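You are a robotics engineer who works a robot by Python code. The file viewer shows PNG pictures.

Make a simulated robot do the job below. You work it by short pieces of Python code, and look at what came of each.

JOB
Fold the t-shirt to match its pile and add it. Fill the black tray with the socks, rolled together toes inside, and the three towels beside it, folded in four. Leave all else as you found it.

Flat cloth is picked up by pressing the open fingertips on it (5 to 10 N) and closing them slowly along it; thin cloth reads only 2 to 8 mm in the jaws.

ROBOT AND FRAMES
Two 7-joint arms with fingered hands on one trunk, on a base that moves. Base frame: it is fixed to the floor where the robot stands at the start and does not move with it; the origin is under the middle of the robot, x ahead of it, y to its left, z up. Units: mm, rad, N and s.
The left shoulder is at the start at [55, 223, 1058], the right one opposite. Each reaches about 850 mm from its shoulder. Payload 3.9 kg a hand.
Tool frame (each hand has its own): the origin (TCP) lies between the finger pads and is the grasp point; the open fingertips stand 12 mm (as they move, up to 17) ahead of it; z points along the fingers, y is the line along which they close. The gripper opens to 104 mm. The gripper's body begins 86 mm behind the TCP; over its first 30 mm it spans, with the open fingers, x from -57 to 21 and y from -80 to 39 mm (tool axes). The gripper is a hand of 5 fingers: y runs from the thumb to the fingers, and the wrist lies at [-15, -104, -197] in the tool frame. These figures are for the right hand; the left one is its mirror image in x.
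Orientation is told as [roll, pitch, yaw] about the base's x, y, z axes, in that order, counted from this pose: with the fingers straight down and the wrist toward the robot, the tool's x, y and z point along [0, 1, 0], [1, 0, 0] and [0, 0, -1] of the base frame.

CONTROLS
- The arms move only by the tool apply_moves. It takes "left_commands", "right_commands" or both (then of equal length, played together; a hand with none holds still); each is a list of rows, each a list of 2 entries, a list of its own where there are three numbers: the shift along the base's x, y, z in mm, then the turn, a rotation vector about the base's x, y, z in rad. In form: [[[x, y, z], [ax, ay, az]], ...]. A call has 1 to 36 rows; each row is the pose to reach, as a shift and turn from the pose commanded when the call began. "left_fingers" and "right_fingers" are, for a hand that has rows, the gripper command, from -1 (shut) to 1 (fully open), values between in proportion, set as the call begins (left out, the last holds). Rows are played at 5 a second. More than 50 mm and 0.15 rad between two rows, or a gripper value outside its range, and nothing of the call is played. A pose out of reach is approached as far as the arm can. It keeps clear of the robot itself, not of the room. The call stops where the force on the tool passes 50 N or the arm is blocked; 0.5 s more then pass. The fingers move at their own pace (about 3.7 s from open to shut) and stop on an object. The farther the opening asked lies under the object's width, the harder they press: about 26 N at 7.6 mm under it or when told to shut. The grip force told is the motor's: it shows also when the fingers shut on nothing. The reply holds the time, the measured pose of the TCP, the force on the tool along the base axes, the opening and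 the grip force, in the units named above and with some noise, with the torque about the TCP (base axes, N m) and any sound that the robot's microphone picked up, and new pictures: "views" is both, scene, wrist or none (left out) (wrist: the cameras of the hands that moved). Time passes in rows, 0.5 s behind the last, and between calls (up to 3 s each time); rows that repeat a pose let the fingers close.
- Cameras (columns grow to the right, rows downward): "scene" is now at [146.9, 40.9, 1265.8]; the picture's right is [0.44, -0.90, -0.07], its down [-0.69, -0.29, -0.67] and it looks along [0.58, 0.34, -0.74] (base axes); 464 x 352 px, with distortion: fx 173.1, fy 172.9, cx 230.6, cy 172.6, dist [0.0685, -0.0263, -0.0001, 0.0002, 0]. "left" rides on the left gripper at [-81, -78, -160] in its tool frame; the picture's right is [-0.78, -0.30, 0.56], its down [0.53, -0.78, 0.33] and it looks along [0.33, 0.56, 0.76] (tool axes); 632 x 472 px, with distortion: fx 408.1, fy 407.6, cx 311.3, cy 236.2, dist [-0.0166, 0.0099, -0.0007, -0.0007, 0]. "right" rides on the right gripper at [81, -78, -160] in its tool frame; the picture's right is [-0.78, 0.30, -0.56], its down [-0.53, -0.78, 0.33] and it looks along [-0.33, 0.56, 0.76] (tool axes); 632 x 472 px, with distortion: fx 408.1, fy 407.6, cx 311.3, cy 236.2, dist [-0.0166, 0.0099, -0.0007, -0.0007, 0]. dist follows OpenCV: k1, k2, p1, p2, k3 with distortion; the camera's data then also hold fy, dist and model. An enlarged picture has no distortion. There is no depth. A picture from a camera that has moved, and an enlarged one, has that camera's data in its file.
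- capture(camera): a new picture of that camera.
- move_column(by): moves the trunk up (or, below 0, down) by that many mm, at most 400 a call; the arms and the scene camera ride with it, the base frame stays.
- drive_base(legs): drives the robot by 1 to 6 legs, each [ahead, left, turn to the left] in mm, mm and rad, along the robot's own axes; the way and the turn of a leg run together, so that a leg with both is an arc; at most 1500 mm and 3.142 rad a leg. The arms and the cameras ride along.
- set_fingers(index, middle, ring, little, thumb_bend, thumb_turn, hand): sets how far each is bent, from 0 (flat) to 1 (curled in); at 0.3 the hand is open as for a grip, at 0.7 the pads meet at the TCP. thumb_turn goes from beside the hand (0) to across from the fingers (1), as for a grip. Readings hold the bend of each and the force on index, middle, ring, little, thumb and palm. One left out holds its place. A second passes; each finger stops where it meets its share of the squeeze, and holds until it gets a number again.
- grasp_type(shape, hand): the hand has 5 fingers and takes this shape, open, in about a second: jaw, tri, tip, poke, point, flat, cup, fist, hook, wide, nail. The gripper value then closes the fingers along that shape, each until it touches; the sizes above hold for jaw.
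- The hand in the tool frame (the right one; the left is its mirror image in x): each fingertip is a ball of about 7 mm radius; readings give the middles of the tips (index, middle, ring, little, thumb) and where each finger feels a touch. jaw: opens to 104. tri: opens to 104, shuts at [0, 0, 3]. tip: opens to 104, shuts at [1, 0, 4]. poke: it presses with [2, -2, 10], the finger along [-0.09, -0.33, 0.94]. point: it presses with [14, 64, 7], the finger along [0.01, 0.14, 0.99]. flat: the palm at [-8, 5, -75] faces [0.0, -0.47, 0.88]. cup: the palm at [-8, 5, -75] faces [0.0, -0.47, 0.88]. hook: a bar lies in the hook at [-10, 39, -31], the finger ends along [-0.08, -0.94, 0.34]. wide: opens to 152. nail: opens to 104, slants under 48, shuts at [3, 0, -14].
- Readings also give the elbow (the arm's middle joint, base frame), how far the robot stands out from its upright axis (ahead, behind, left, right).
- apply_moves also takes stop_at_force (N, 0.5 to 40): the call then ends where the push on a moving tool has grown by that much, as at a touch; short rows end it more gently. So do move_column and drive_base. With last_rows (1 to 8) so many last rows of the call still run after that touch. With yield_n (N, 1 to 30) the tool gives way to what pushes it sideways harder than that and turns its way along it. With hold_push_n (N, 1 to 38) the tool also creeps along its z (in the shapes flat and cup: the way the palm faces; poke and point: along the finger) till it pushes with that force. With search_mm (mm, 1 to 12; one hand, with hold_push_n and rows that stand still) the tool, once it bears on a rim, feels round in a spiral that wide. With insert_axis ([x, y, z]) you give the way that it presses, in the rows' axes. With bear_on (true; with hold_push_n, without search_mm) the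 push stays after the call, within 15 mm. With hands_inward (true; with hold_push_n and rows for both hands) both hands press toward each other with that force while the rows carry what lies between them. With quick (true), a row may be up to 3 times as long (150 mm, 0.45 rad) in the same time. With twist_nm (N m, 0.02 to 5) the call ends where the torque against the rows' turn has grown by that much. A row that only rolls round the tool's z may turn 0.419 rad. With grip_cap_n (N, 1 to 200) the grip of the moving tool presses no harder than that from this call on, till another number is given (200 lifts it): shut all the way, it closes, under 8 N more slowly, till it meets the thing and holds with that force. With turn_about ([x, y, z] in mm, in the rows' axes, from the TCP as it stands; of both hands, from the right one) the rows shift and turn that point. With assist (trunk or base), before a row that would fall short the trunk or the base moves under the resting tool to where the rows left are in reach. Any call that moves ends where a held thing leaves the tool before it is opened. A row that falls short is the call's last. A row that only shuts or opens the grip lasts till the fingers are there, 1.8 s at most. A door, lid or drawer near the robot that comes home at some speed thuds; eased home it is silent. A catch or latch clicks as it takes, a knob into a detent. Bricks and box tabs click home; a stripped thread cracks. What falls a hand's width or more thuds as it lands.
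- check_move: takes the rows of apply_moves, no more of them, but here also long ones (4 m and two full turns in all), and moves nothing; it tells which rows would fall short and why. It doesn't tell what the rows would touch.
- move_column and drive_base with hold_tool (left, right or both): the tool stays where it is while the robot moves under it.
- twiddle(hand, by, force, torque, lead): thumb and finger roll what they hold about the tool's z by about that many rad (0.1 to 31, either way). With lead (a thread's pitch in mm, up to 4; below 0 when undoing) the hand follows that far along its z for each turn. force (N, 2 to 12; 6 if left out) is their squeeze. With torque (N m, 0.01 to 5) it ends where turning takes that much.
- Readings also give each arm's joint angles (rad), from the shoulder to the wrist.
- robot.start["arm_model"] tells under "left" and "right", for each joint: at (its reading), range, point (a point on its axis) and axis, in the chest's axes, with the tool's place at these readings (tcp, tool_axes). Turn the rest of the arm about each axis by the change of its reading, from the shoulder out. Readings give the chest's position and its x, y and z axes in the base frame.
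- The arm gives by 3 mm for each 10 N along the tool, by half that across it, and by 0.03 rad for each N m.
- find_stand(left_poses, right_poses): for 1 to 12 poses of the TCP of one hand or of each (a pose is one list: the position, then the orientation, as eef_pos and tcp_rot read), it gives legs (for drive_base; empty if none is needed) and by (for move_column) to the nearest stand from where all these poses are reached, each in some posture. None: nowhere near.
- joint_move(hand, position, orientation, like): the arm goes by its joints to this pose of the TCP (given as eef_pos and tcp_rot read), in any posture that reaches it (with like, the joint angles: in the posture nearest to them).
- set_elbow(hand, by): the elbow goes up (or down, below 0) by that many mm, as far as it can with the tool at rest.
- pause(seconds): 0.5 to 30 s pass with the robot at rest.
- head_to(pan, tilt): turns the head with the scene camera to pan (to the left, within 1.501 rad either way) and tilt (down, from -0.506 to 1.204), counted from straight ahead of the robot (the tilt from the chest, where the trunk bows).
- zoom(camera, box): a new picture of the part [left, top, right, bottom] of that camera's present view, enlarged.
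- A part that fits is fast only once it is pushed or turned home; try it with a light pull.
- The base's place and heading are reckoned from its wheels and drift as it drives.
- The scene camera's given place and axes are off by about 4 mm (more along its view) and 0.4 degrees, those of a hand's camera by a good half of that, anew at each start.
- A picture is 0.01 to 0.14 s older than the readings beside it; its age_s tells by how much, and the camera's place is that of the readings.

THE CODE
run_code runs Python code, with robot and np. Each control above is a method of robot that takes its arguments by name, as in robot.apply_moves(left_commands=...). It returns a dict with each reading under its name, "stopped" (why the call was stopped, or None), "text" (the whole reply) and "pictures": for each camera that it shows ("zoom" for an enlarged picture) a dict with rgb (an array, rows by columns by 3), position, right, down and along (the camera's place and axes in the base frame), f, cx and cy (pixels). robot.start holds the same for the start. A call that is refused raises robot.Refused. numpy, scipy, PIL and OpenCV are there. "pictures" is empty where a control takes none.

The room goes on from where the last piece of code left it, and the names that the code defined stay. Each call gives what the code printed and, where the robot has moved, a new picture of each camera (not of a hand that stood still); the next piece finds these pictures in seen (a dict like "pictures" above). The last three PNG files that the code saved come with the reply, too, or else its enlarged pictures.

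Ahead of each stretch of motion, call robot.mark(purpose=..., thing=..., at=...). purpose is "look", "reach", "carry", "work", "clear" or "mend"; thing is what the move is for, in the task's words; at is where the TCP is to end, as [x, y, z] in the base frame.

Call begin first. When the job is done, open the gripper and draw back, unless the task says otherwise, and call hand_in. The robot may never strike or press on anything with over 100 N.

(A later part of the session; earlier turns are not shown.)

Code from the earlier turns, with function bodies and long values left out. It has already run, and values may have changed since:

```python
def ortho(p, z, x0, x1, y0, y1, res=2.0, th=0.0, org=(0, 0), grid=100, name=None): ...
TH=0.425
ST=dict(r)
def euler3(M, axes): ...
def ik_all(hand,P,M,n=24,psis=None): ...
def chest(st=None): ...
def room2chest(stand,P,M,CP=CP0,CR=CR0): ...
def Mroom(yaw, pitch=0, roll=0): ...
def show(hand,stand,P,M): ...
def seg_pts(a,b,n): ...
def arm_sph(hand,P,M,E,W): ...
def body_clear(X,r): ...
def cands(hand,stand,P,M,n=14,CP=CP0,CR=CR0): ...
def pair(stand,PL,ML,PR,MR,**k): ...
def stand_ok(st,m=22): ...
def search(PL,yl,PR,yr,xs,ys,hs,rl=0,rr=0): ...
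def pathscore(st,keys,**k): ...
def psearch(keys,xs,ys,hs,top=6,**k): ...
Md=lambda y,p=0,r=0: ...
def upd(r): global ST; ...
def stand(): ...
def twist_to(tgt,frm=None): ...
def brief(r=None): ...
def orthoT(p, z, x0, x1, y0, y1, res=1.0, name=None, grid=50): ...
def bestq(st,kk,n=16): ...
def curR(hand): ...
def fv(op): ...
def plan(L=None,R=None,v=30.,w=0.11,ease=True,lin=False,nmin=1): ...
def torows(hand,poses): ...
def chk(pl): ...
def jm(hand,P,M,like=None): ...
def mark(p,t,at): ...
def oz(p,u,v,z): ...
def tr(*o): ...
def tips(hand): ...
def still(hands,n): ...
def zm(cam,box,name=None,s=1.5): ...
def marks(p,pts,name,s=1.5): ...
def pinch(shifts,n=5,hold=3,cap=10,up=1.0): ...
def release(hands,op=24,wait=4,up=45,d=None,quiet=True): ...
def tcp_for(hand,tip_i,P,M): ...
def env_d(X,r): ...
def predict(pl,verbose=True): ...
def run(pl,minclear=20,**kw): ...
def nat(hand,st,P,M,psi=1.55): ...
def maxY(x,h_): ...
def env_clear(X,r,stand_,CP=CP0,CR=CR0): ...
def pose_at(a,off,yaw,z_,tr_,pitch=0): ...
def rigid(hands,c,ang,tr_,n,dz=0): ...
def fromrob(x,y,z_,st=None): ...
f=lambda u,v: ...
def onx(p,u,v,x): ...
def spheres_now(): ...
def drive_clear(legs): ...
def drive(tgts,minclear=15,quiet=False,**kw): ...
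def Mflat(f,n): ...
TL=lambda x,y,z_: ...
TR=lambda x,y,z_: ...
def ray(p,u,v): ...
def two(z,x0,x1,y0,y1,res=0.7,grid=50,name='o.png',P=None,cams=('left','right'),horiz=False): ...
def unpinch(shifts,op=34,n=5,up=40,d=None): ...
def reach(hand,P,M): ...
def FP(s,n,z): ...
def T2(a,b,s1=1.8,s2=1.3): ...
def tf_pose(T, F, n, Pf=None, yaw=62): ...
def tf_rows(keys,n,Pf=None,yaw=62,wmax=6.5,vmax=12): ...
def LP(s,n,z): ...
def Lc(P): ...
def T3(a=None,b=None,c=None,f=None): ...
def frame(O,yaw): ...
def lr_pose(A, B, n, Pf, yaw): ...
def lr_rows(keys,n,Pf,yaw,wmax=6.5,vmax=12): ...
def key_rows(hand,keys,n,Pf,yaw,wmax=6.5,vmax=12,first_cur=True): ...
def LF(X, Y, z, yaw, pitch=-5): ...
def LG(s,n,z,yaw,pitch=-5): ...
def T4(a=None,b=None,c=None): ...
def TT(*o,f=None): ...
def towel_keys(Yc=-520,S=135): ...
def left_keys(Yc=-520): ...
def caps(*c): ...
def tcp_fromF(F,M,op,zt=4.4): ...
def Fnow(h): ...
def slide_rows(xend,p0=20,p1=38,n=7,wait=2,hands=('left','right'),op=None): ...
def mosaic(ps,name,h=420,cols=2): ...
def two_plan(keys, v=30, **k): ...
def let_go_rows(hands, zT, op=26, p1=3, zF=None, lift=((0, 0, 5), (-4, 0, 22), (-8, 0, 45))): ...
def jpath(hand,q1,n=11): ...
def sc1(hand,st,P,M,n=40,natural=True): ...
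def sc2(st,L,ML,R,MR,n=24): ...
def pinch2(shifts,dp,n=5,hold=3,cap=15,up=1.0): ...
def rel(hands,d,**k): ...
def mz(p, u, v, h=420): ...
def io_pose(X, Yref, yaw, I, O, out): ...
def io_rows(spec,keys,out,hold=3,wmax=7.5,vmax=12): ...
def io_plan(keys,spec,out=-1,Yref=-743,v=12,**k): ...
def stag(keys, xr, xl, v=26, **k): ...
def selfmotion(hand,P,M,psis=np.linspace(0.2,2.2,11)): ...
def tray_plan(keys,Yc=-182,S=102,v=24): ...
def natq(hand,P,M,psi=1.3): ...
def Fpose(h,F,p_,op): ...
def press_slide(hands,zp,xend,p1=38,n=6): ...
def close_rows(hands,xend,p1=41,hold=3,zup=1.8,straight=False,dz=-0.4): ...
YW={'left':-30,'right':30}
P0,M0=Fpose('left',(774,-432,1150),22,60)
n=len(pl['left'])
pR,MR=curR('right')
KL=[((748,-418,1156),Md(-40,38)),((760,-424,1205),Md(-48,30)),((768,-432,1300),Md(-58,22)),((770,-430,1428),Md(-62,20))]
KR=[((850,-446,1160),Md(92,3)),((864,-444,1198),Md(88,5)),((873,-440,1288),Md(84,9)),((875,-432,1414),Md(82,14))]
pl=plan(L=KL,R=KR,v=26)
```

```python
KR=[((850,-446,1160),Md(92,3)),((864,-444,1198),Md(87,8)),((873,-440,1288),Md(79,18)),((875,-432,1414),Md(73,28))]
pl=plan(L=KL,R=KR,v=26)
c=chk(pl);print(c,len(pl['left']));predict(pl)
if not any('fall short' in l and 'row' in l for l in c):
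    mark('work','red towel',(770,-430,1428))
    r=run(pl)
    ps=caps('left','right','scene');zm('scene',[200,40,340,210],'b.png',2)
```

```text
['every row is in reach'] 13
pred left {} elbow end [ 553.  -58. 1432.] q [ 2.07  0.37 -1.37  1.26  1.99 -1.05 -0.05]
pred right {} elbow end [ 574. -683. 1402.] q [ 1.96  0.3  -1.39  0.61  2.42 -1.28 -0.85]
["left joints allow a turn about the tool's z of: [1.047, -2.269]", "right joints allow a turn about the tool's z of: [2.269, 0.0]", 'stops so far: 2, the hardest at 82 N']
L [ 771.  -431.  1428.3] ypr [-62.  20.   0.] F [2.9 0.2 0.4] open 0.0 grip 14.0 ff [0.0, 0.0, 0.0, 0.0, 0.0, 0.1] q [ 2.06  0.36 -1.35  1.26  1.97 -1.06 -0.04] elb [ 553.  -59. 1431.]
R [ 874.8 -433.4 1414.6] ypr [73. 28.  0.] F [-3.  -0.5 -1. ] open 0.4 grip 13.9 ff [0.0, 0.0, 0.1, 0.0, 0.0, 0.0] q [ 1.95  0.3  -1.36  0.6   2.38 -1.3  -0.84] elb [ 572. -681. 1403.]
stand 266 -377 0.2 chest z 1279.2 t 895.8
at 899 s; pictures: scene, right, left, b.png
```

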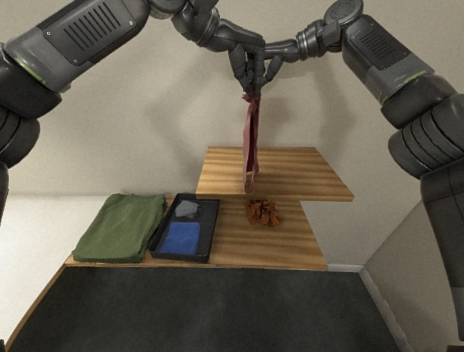

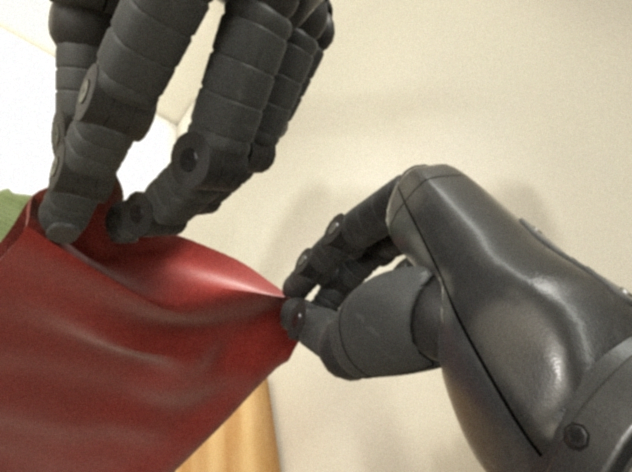

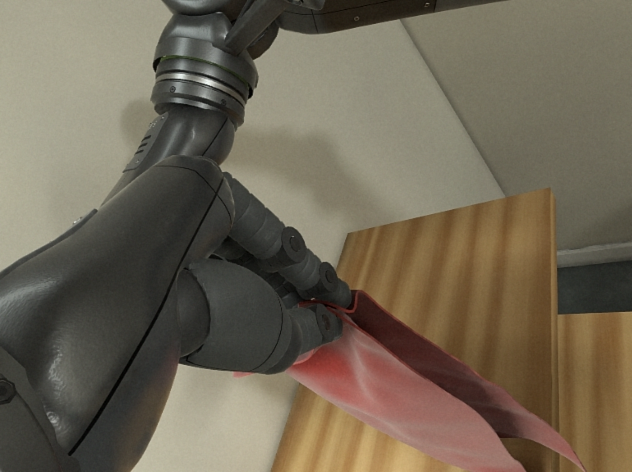

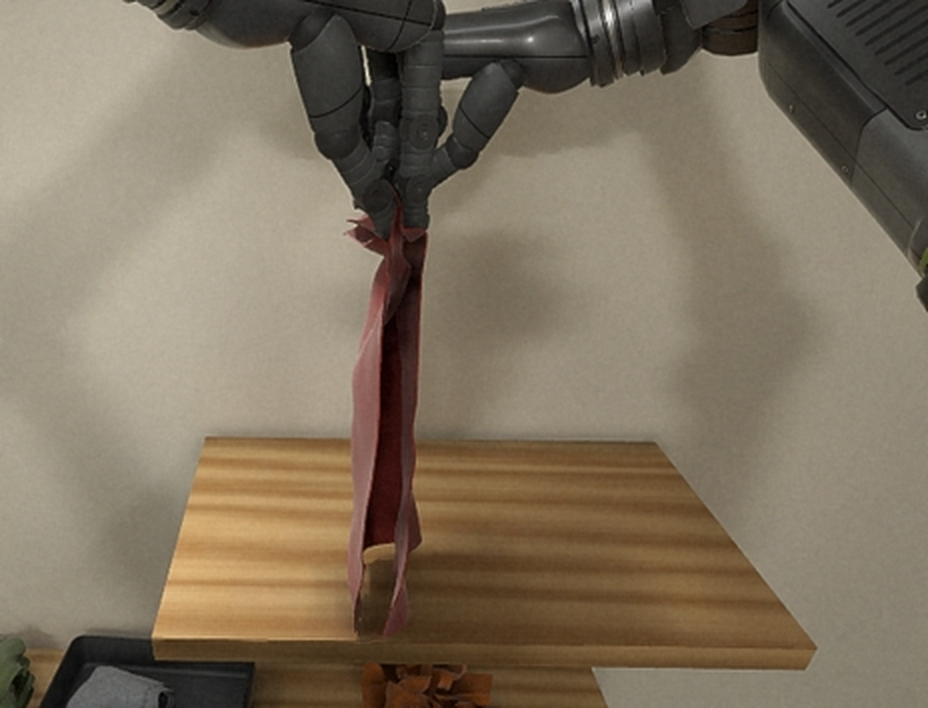

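```python
Y0=-431
KL=[((775,Y0-25,1405),Md(-63,20)),((777,Y0-95,1364),Md(-64,22)),((777,Y0-160,1310),Md(-64,24)),((777,Y0-208,1262),Md(-64,24))]
KR=[((877,Y0-25,1391),Md(73,27)),((879,Y0-95,1351),Md(74,22)),((879,Y0-160,1298),Md(76,16)),((879,Y0-208,1251),Md(78,12))]
pl=plan(L=KL,R=KR,v=24)
c=chk(pl);print(c,len(pl['left']));predict(pl)
if not any('fall short' in l and 'row' in l for l in c):
    mark('work','red towel',KL[-1][0])
    r=run(pl)
    ps=caps('left','right','scene');zm('scene',[225,110,365,215],'b.png',2)
```

```text
['every row is in reach'] 13
pred left {} elbow end [ 594. -198. 1369.] q [ 1.85 -0.06 -1.58  1.16  1.66 -0.6   0.19]
pred right {} elbow end [ 574. -736. 1346.] q [ 1.79  0.47 -1.46  0.39  2.29 -1.65 -1.29]
["left joints allow a turn about the tool's z of: [0.873, -1.222]", "right joints allow a turn about the tool's z of: [3.142, 0.0]", 'stops so far: 2, the hardest at 82 N']
L [ 776.7 -638.2 1262.2] ypr [-64.  24.  -0.] F [1.7 0.  0. ] open 0.0 grip 13.8 ff [0.1, 0.0, 0.1, 0.0, 0.0, 0.0] q [ 1.84 -0.06 -1.57  1.17  1.65 -0.61  0.2 ] elb [ 592. -193. 1367.]
R [ 879.5 -637.4 1250.7] ypr [78. 12. -0.] F [-1.3 -0.4 -0.5] open 0.4 grip 13.7 ff [0.0, 0.0, 0.0, 0.1, 0.1, 0.0] q [ 1.78  0.48 -1.41  0.4   2.26 -1.65 -1.28] elb [ 571. -735. 1346.]
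stand 266 -377 0.2 chest z 1279.4 t 902.7
at 903 s; pictures: scene, right, left, b.png
```

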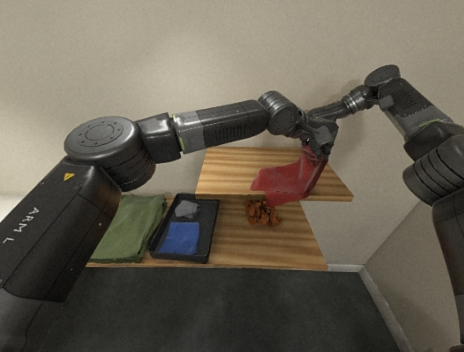

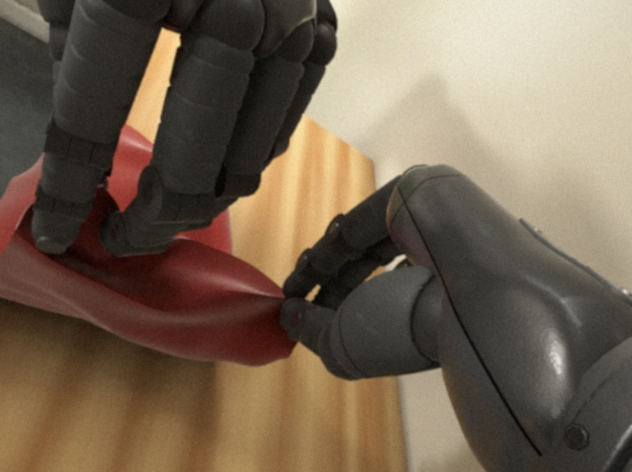

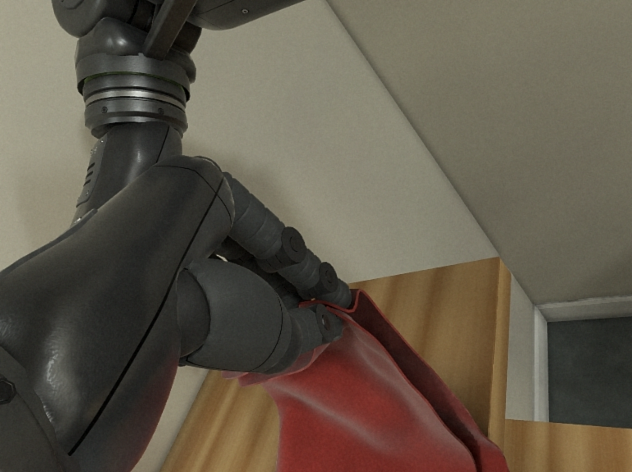

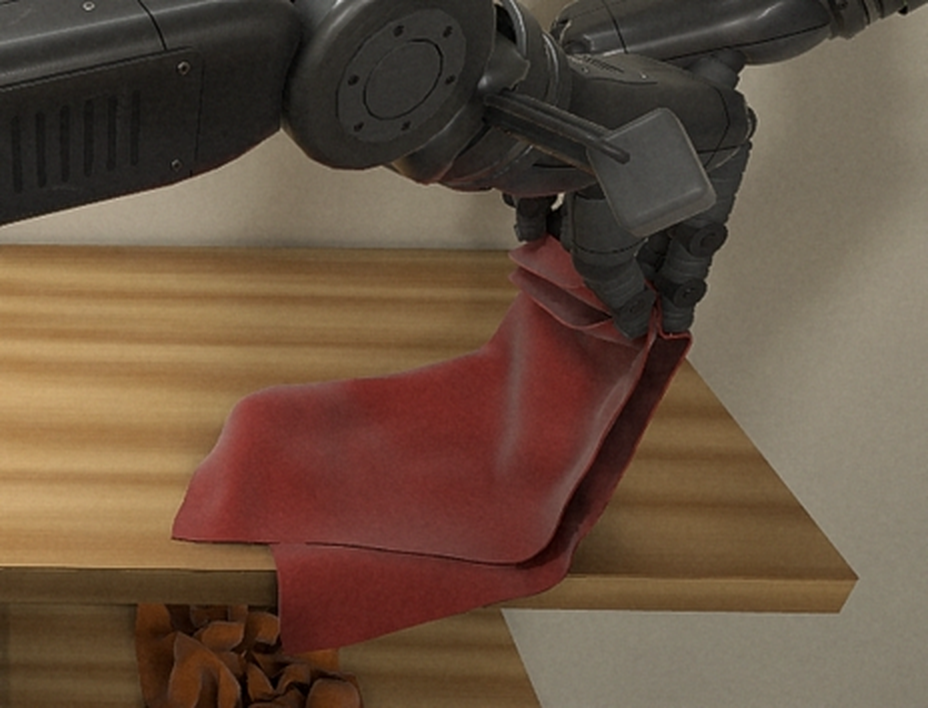

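```python
def t_(KL,KR,v=26):
    pl=plan(L=KL,R=KR,v=v);c=chk(pl);print(c,len(pl['left']));predict(pl);print([round(np.linalg.norm(a[0]-b[0])) for a,b in zip(pl['left'],pl['right'])]);return pl,not any('fall short' in l and 'row' in l for l in c)
KL=[((782,-590,1300),Md(-64,23,2)),((788,-480,1385),Md(-63,21,7)),((790,-400,1430),Md(-62,20,10))]
KR=[((884,-589,1290),Md(75,17,-2)),((890,-480,1376),Md(71,27,-7)),((892,-401,1421),Md(68,33,-11))]
pl,ok=t_(KL,KR)
print(Md(68,33,-11)@np.array([-15,-104,-197]),Md(68,33,0)@np.array([-15,-104,-197]),Md(-62,20,10)@np.array([15,-104,-197]),Md(-62,20,0)@np.array([15,-104,-197]))
```

```text
['every row is in reach'] 13
pred left {} elbow end [ 544.  -42. 1437.] q [ 2.1   0.43 -1.4   1.33  1.86 -1.03 -0.07]
pred right {} elbow end [ 568. -717. 1393.] q [ 1.94  0.4  -1.39  0.98  2.17 -0.88 -0.63]
[103, 103, 102, 102, 102, 102, 102, 102, 102, 102, 102, 102, 102]
[ -93.91 -171.4   107.94] [ -58.96 -185.97  108.58] [-94.61 136.54 149.18] [-64.27 152.82 149.55]
at 903 s; pictures: scene
```

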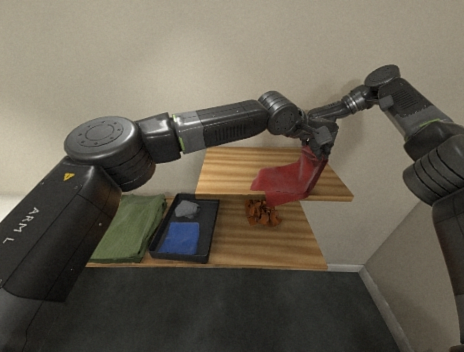

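```python
KL=[((784,-590,1300),Md(-64,23,2)),((792,-470,1388),Md(-63,21,7)),((795,-372,1428),Md(-62,20,10))]
KR=[((886,-589,1290),Md(75,17,-2)),((894,-470,1379),Md(71,27,-7)),((897,-373,1418),Md(68,33,-11))]
pl,ok=t_(KL,KR)
if ok:
    mark('mend','red towel',KL[-1][0])
    r=run(pl,hold=2)
    ps=caps('left','right','scene');zs=zm('scene',[170,60,310,210],'b.png',2)
```

```text
['every row is in reach'] 14
pred left {} elbow end [ 540.  -24. 1430.] q [ 2.08  0.49 -1.39  1.34  1.88 -1.05 -0.12]
pred right {} elbow end [ 575. -696. 1395.] q [ 1.94  0.34 -1.4   0.94  2.16 -0.85 -0.62]
[103, 103, 102, 102, 102, 102, 102, 102, 102, 102, 102, 102, 102, 102]
["left joints allow a turn about the tool's z of: [1.047, -2.618]", "right joints allow a turn about the tool's z of: [1.571, -0.349]", 'stops so far: 2, the hardest at 82 N']
L [ 794.8 -372.3 1427.5] ypr [-62.  20.  10.] F [1.  0.2 0.3] open 0.0 grip 14.1 ff [0.1, 0.1, 0.0, 0.1, 0.0, 0.0] q [ 2.09  0.48 -1.4   1.34  1.89 -1.04 -0.11] elb [ 537.  -22. 1432.]
R [ 896.4 -374.  1417.5] ypr [ 68.  33. -11.] F [-1.1 -0.2 -0.5] open 0.4 grip 14.1 ff [0.0, 0.0, 0.0, 0.0, 0.0, 0.1] q [ 1.97  0.35 -1.47  0.94  2.24 -0.84 -0.65] elb [ 567. -696. 1405.]
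stand 266 -377 0.2 chest z 1279.4 t 906.9
at 908 s; pictures: scene, right, left, b.png
```

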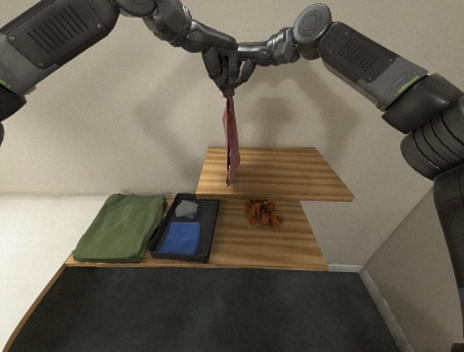

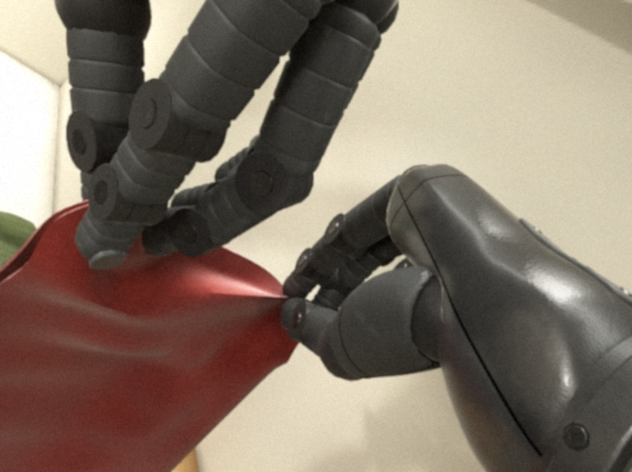

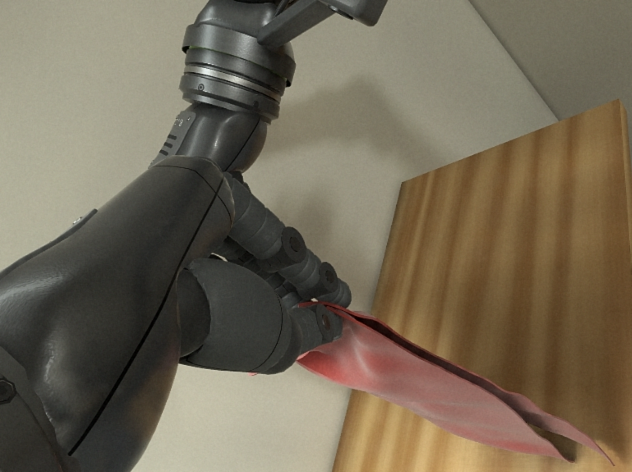

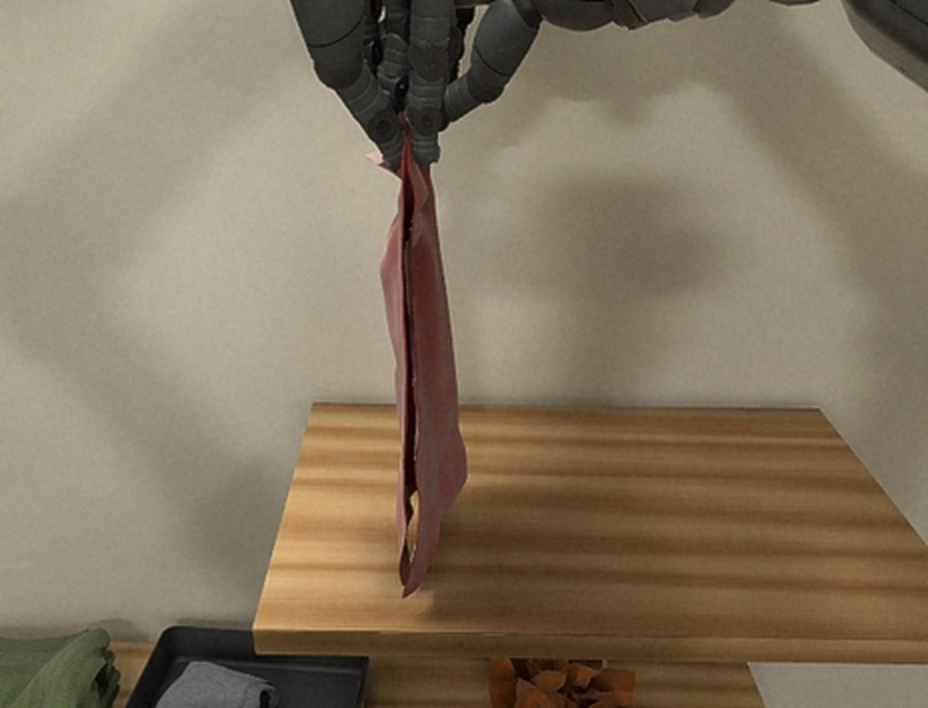

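```python
L_=ps[0]
z=zm('left',[480,380,632,472],'a.png',1.3)
print('right layer corner',tr((L_,613,464),(zs,403/2,598/2)))
print('left layer corner',tr((L_,573,461),(zs,401/2,578/2)))
print('crease bottom',[onx(zs,462/2,490/2,x) for x in (880,900,920)])
```

```text
right layer corner (array([ 771.5, -366.7, 1150.3]), [0.4, 0.4])
left layer corner (array([ 801.3, -364.6, 1143.2]), [0.3, 0.3])
crease bottom [array([ 880. , -409.1, 1165. ]), array([ 900. , -410.3, 1152.1]), array([ 920. , -411.5, 1139.2])]
at 908 s; pictures: a.png
```

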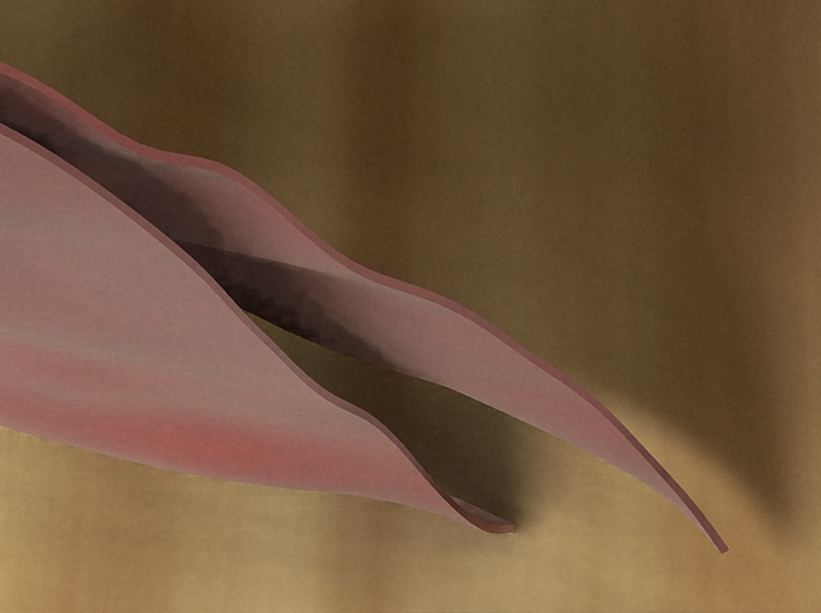

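```python
pR,MR=curR('right')
run({'right':[(pR+np.array([0.6,0,8.5])*f,MR) for f in (.3,.7,1,1,1)]},force=True)
ps=caps('left','right','scene');zs=zm('scene',[205,140,265,200],'b.png',1.5);z=zm('left',[480,360,632,472],'a.png',1.3)
```

```text
["right joints allow a turn about the tool's z of: [2.269, -0.349]", 'stops so far: 2, the hardest at 82 N']
L [ 794.7 -372.2 1427.6] ypr [-62.  20.  10.] F [1.6 0.3 0.4] open 0.0 grip 14.0 ff [0.0, 0.0, 0.0, 0.1, 0.0, 0.0] q [ 2.09  0.48 -1.4   1.34  1.89 -1.04 -0.11] elb [ 537.  -22. 1432.]
R [ 896.5 -373.3 1426.6] ypr [ 68.  33. -11.] F [-1.4 -0.2 -0.7] open 0.4 grip 13.8 ff [0.0, 0.0, 0.0, 0.0, 0.0, 0.0] q [ 1.98  0.33 -1.46  0.9   2.24 -0.86 -0.65] elb [ 567. -690. 1409.]
stand 266 -377 0.2 chest z 1279.4 t 909.2
at 910 s; pictures: scene, right, b.png, a.png
```

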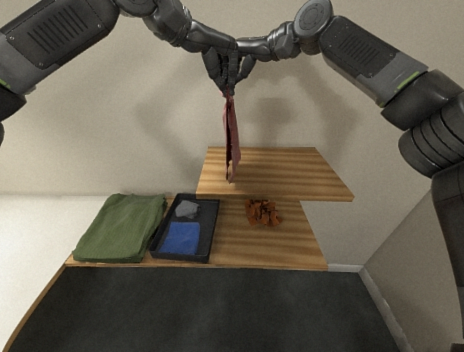

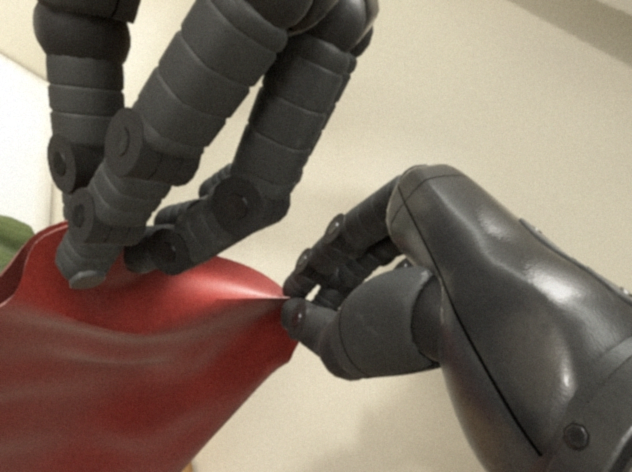

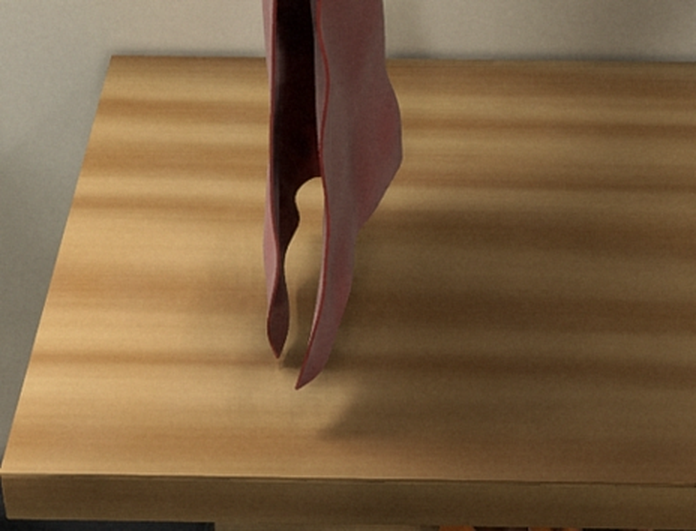

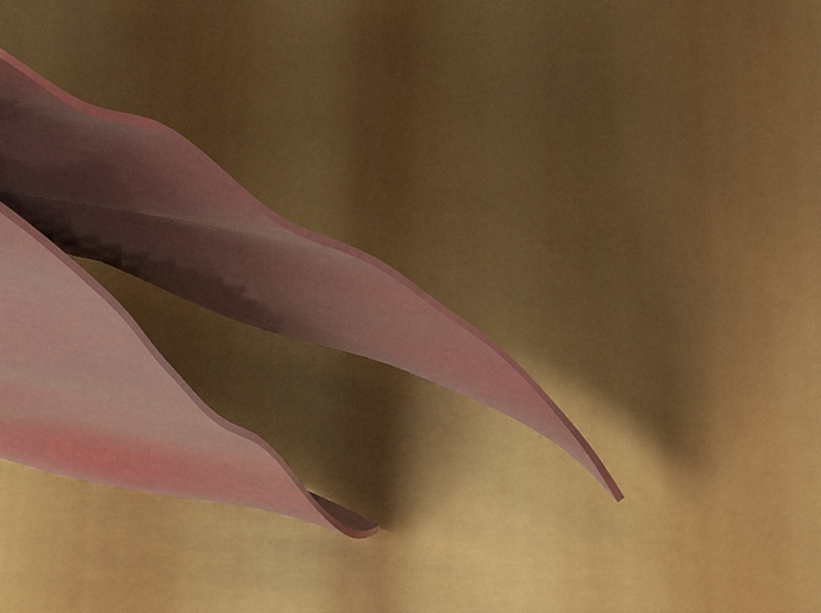

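```python
print('right layer corner',tr((z,621/1.3,499/1.3),(zs,297/1.5,389/1.5)))
print('left layer corner',tr((z,378/1.3,528/1.3),(zs,278/1.5,359/1.5)))
zm('left',[220,250,420,420],'a.png',1.5);zm('right',[0,170,340,472],'b.png',1.3);zm('scene',[205,70,265,130],'c.png',1.5)
```

```text
right layer corner (array([ 782.5, -373.2, 1153.1]), [0.0, 0.0])
left layer corner (array([ 823. , -365.5, 1135.1]), [0.1, 0.1])
at 910 s; pictures: a.png, b.png, c.png
```

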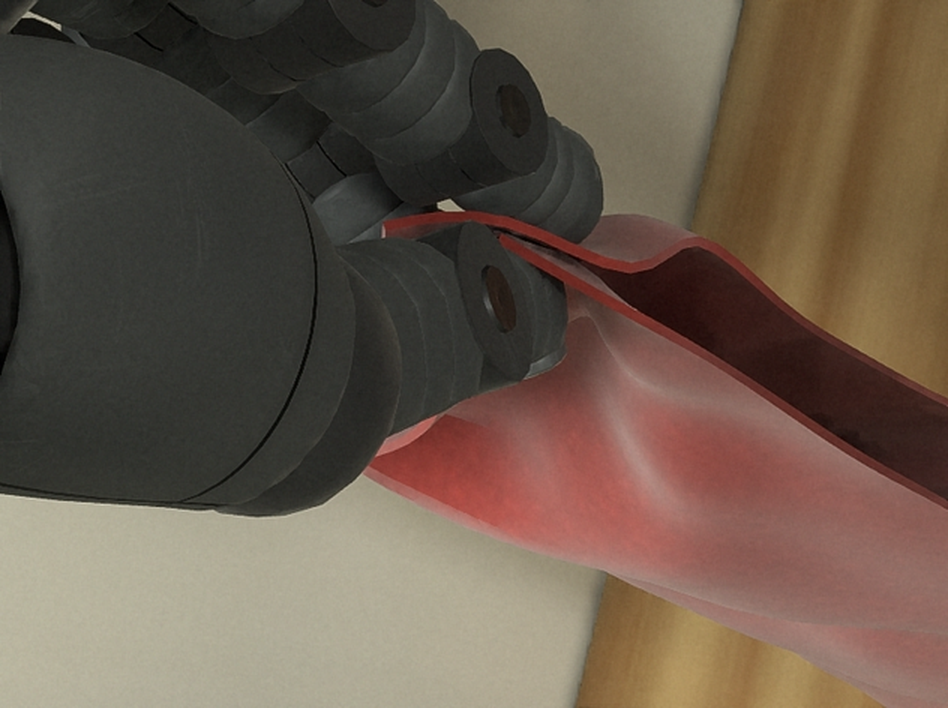

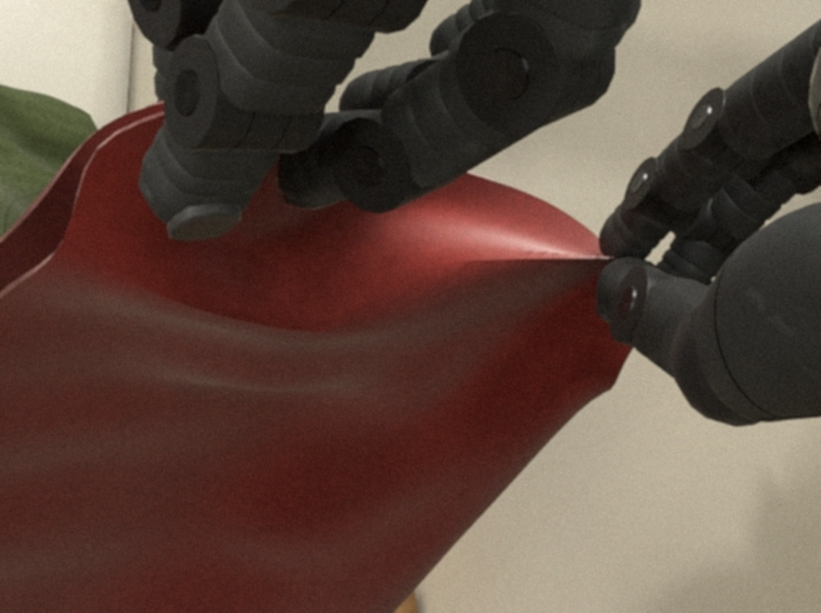

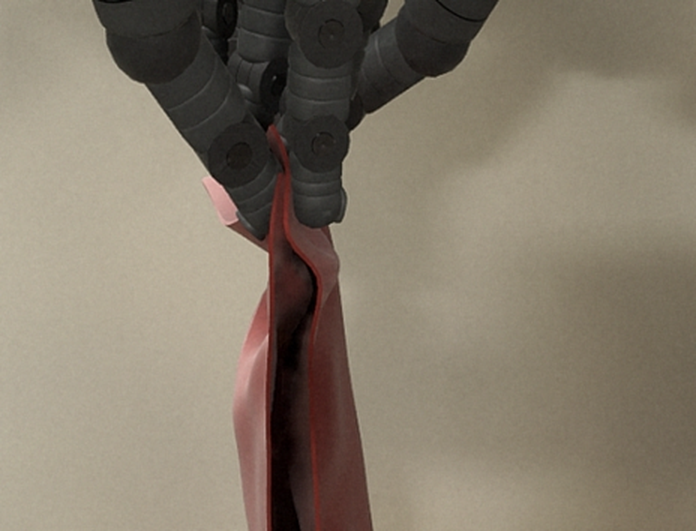

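```python
KL=[((808,-372,1433),Md(-62,20,12))]
KR=[((906.5,-373,1404),Md(68,33,-13))]
pl,ok=t_(KL,KR,v=8)
if ok:
    mark('mend','red towel',KL[-1][0])
    r=run(pl,hold=3)
    ps=caps('left','right','scene');zs=zm('scene',[205,140,265,200],'b.png',1.5);z=zm('left',[480,360,632,472],'a.png',1.3)
```

```text
['every row is in reach'] 5
pred left {} elbow end [ 542.  -32. 1434.] q [ 2.09  0.45 -1.41  1.28  1.87 -1.04 -0.15]
pred right {} elbow end [ 573. -697. 1396.] q [ 1.95  0.35 -1.48  0.96  2.21 -0.78 -0.65]
[101, 101, 102, 102, 103]
["left joints allow a turn about the tool's z of: [0.873, -2.443]", "right joints allow a turn about the tool's z of: [1.396, -0.349]", 'stops so far: 2, the hardest at 82 N']
L [ 808.3 -371.9 1433. ] ypr [-62.  20.  12.] F [0.4 0.1 0.2] open 0.0 grip 14.0 ff [0.0, 0.1, 0.0, 0.1, 0.1, 0.0] q [ 2.09  0.45 -1.4   1.28  1.87 -1.05 -0.15] elb [ 540.  -31. 1435.]
R [ 907.2 -373.4 1403.3] ypr [ 68.  33. -13.] F [-0.4  0.4 -0.6] open 0.4 grip 14.2 ff [0.0, 0.1, 0.0, 0.0, 0.1, 0.0] q [ 1.94  0.36 -1.46  0.96  2.2  -0.78 -0.66] elb [ 570. -697. 1395.]
stand 266 -377 0.2 chest z 1279.4 t 911.5
at 912 s; pictures: scene, right, left, b.png, a.png
```

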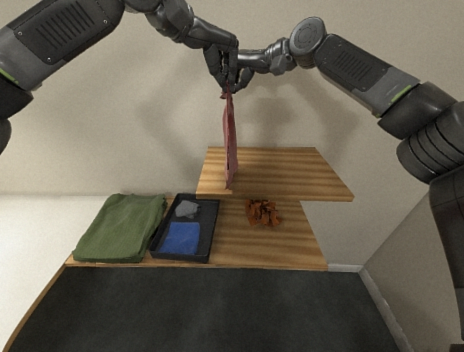

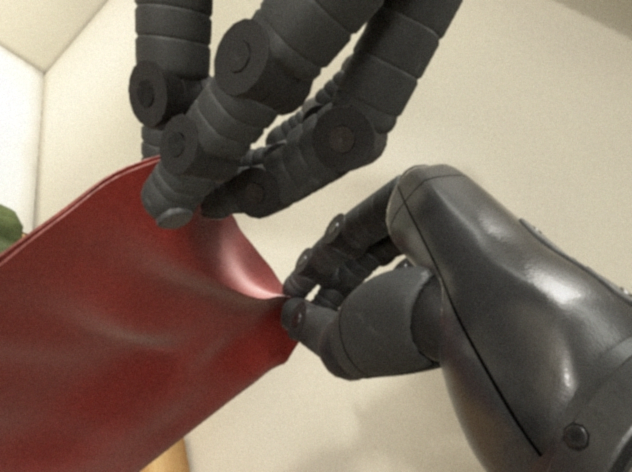

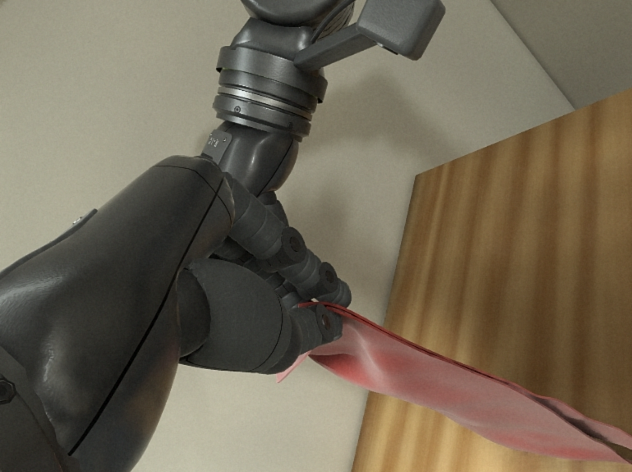

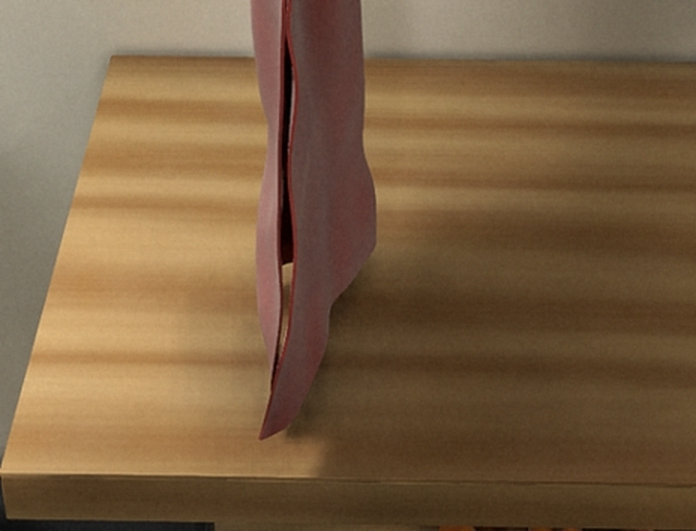

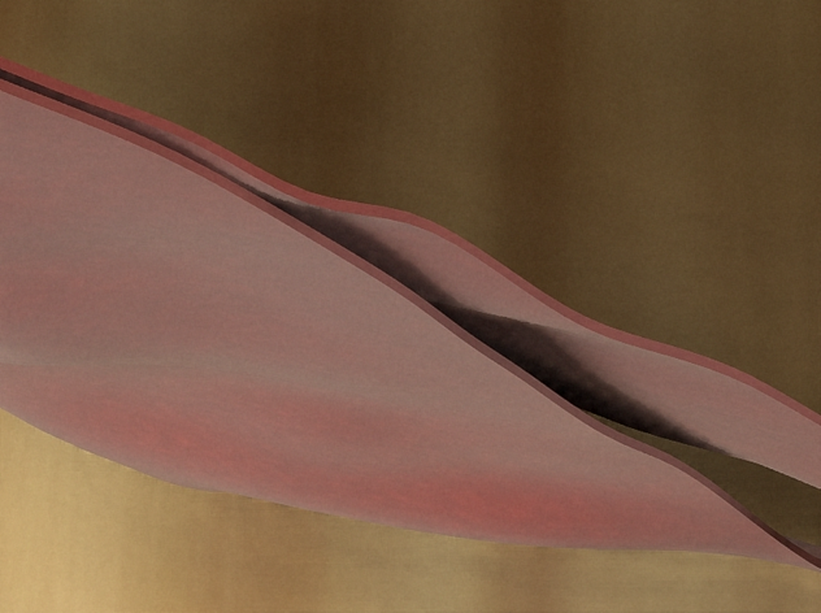

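```python
KL=[((817,-392,1418),Md(-62,20,12)),((818,-450,1397),Md(-63,21,12)),((816,-512,1367),Md(-64,22,12)),((812,-580,1315),Md(-64,24,11)),((808,-640,1264),Md(-64,24,10))]
KR=[((916,-392,1392),Md(68,33,-14)),((917,-447,1372),Md(69,30,-14)),((915,-507,1343),Md(70,26,-14)),((911,-572,1292),Md(72,20,-14)),((907,-630,1242),Md(74,15,-14))]
pl,ok=t_(KL,KR,v=20)
if ok:
    mark('work','red towel',KL[-1][0])
    r=run(pl)
    ps=caps('left','right','scene');zs=zm('scene',[225,110,365,215],'b.png',2)
```

```text
['every row is in reach'] 18
pred left {} elbow end [ 588. -216. 1380.] q [ 1.89 -0.12 -1.64  1.09  1.51 -0.59  0.27]
pred right {} elbow end [ 542. -797. 1327.] q [ 1.75  0.69 -1.46  0.86  2.25 -1.22 -1.21]
[103, 102, 102, 102, 102, 102, 102, 102, 102, 102, 102, 102, 102, 102, 102, 102, 102, 102]
["left joints allow a turn about the tool's z of: [0.0, -1.047]", "right joints allow a turn about the tool's z of: [1.047, -0.349]", 'stops so far: 2, the hardest at 82 N']
L [ 807.9 -640.2 1263.3] ypr [-64.  24.  10.] F [ 0.7  0.  -0.2] open 0.0 grip 13.8 ff [0.0, 0.1, 0.0, 0.0, 0.0, 0.1] q [ 1.9  -0.12 -1.65  1.09  1.51 -0.59  0.27] elb [ 585. -214. 1382.]
R [ 907.6 -629.9 1242.2] ypr [ 74.  15. -14.] F [-0.4  0.3 -0.4] open 0.4 grip 14.1 ff [0.0, 0.2, 0.0, 0.0, 0.1, 0.1] q [ 1.74  0.69 -1.44  0.86  2.22 -1.22 -1.2 ] elb [ 540. -794. 1327.]
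stand 266 -377 0.2 chest z 1279.4 t 916.7
at 917 s; pictures: scene, right, left, b.png
```

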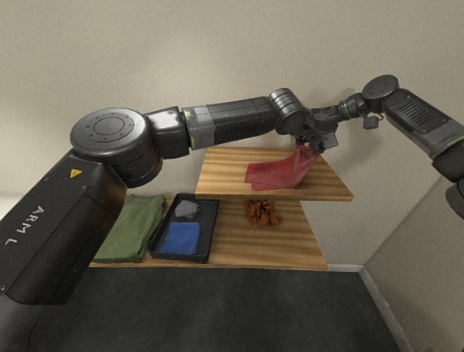

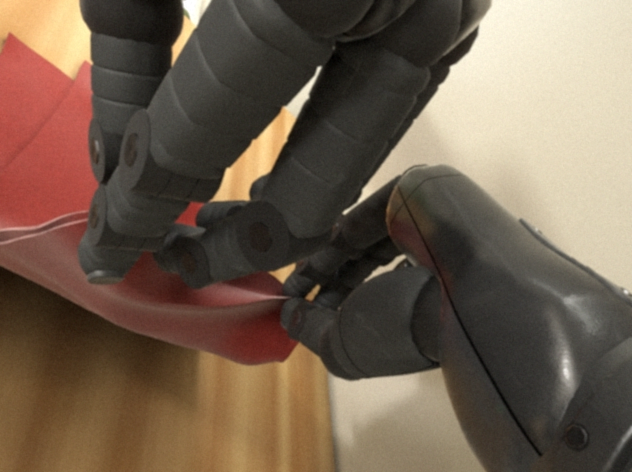

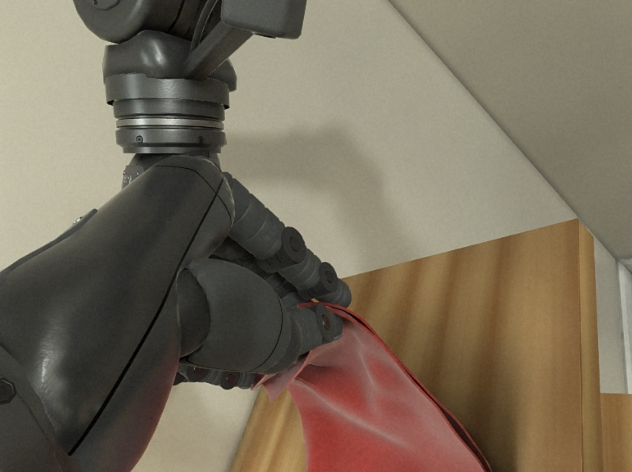

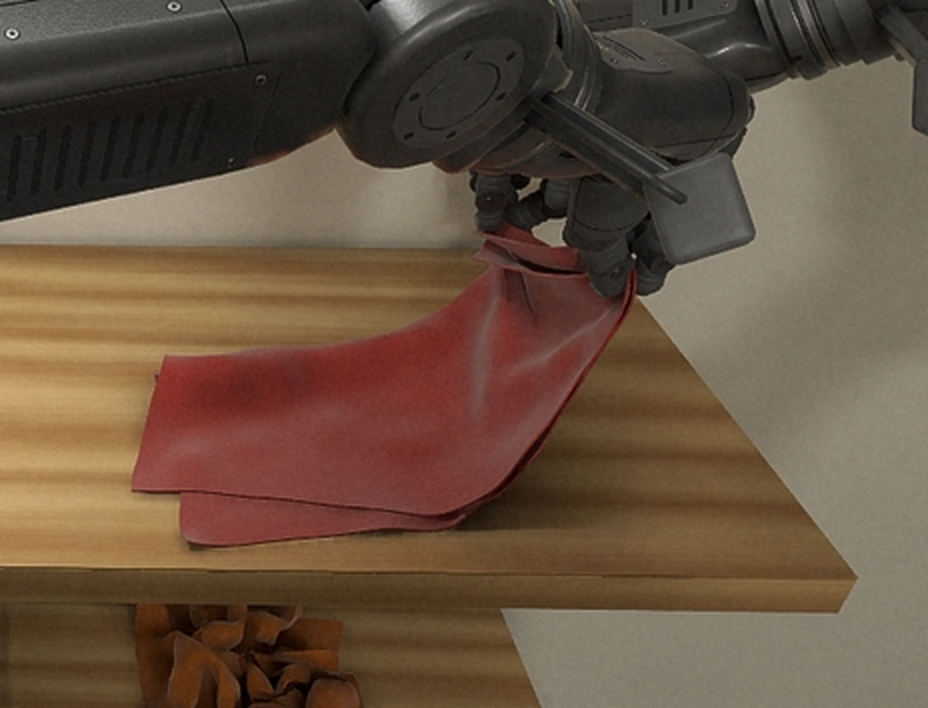

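```python
L_,R_,S_=ps
z1=zm('left',[275,275,375,375],'a.png',1.5);z3=zm('scene',[295,135,335,165],'c.png',2)
print('lowest corner',tr((R_,10,34),(zs,186/2,541/2)),oz(R_,10,34,1133),oz(zs,186/2,541/2,1133))
print('second corner',tr((R_,86,62),(zs,133/2,490/2)),oz(R_,86,62,1135),oz(zs,133/2,490/2,1135))
print('crease corner',oz(zs,163/2,358/2,1137),oz(zs,155/2,377/2,1132))
ortho(zs,1134,740,960,-700,-380,res=0.5,th=TH,grid=20,name='b.png');print(tips('left'))
```

```text
lowest corner (array([ 773.5, -449.9, 1133.1]), [1.1, 1.1]) [ 772.8 -451.1 1133. ] [ 775.  -449.5 1133. ]
second corner (array([ 816.5, -427.3, 1129.9]), [0.8, 0.8]) [ 814.7 -434.6 1135. ] [ 811.3 -426.3 1135. ]
crease corner [ 931.5 -451.3 1137. ] [ 918.9 -446.  1132. ]
[[ 802.  -647.7 1258.9]
 [ 821.2 -638.9 1263. ]
 [ 831.1 -627.5 1266.6]
 [ 840.1 -617.8 1281.5]
 [ 806.7 -634.7 1257. ]]
at 917 s; pictures: a.png, c.png, b.png
```

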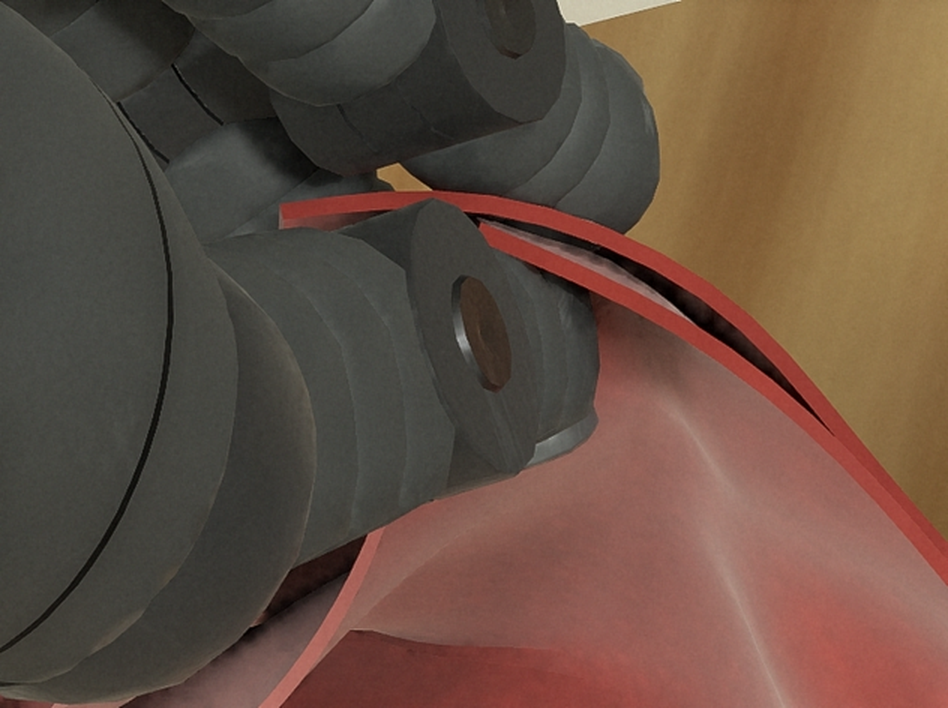

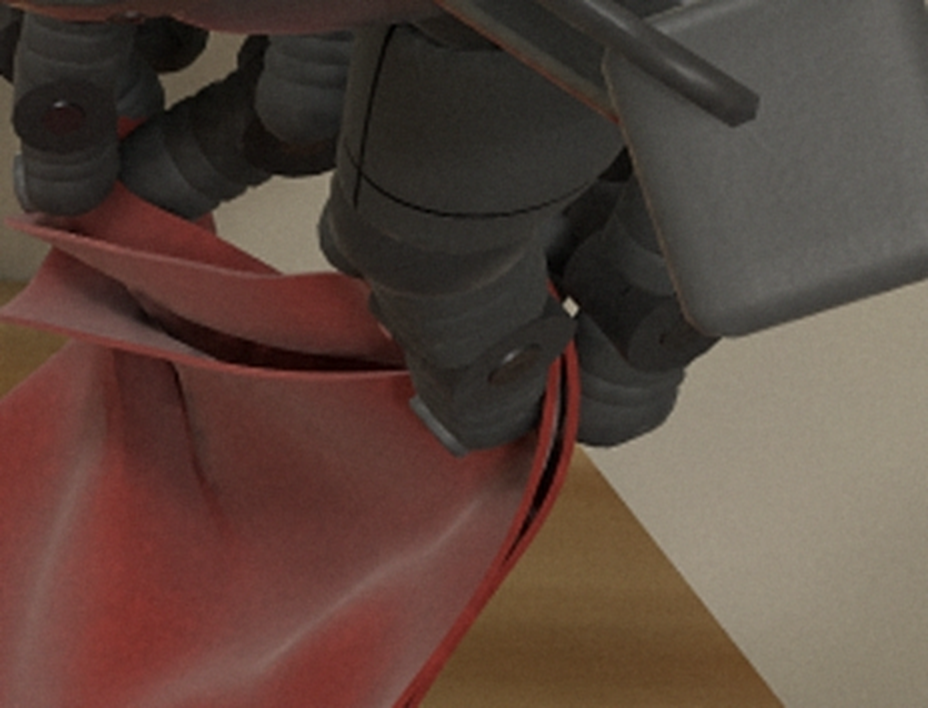

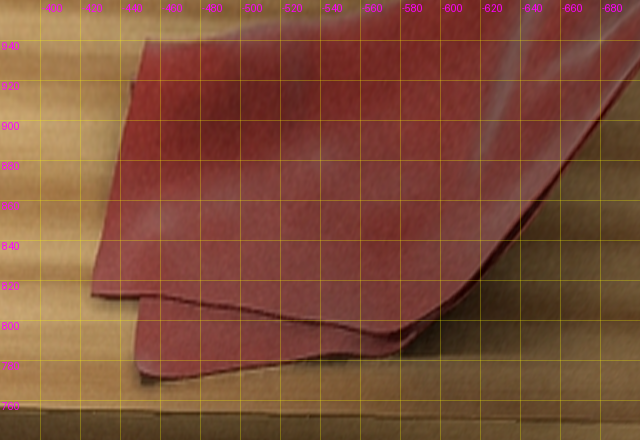

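```python
mark('mend','red towel',curR('left')[0])
r=upd(robot.set_fingers(hand='left',thumb_bend=0.75))
print(r['text'][-900:])
for k in ('left_bend','left_fingertips','left_finger forces','left_grasp_force','left_opening'): print(k,ST[k])
z1=zm('left',[260,265,380,375],'a.png',1.5)
```

```text
right_eef_pos: [1086.6, -199.8, 1242.2]
right_tcp_rot: [-0.248, -0.258, 1.717]
right_ft_force: [-0.7, -0.3, -0.3]
right_mean force: [-0.46, -0.04, -0.31]
right_moment: [0.02, -0.01, -0.01]
right_opening: 0.4
right_grasp_force: 13.7
right_shape: jaw
right_bend: [0.66, 0.71, 0.71, 0.71, 0.73, 1.0]
right_finger forces: [0.0, 0.0, 0.1, 0.0, 0.0, 0.1]
right_fingertips: [[5.9, 11.6, 5.3], [-10.7, 5.9, 1.9], [-27.3, 1.7, 0.3], [-43.4, 3.5, -11.5], [1.8, -2.9, 0.8]]
right_joint angles: [1.74, 0.689, -1.436, 0.864, 2.224, -1.222, -1.203]
right_elbow: [819.0, -501.0, 1327.0]
trunk travel left (down, up): [-394.0, -3.0]
robot x, y, heading: [398.1, -233.9, 0.428]
stands out: [690.0, 300.0, 280.0, 480.0]
chest position: [376.9, -247.6, 1279.4]
chest axes: [[0.9109, 0.4125, -0.0026], [-0.4125, 0.9109, 0.0021], [0.0032, -0.0008, 1.0]]
head pan, tilt: [0.002, 0.618]
stops so far: 2, the hardest at 82 N
left_bend [0.71, 0.71, 0.72, 0.72, 0.7, 1.0]
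left_fingertips [[-7.5, 0.3, 3.6], [10.6, 2.1, 4.0], [26.6, 0.1, 1.2], [41.5, 1.8, -11.9], [1.8, -10.0, 2.5]]
left_finger forces [0.0, 0.1, 0.0, 0.1, 0.0, 0.0]
left_grasp_force 0.1
left_opening 0.0
at 918 s; pictures: scene, a.png
```

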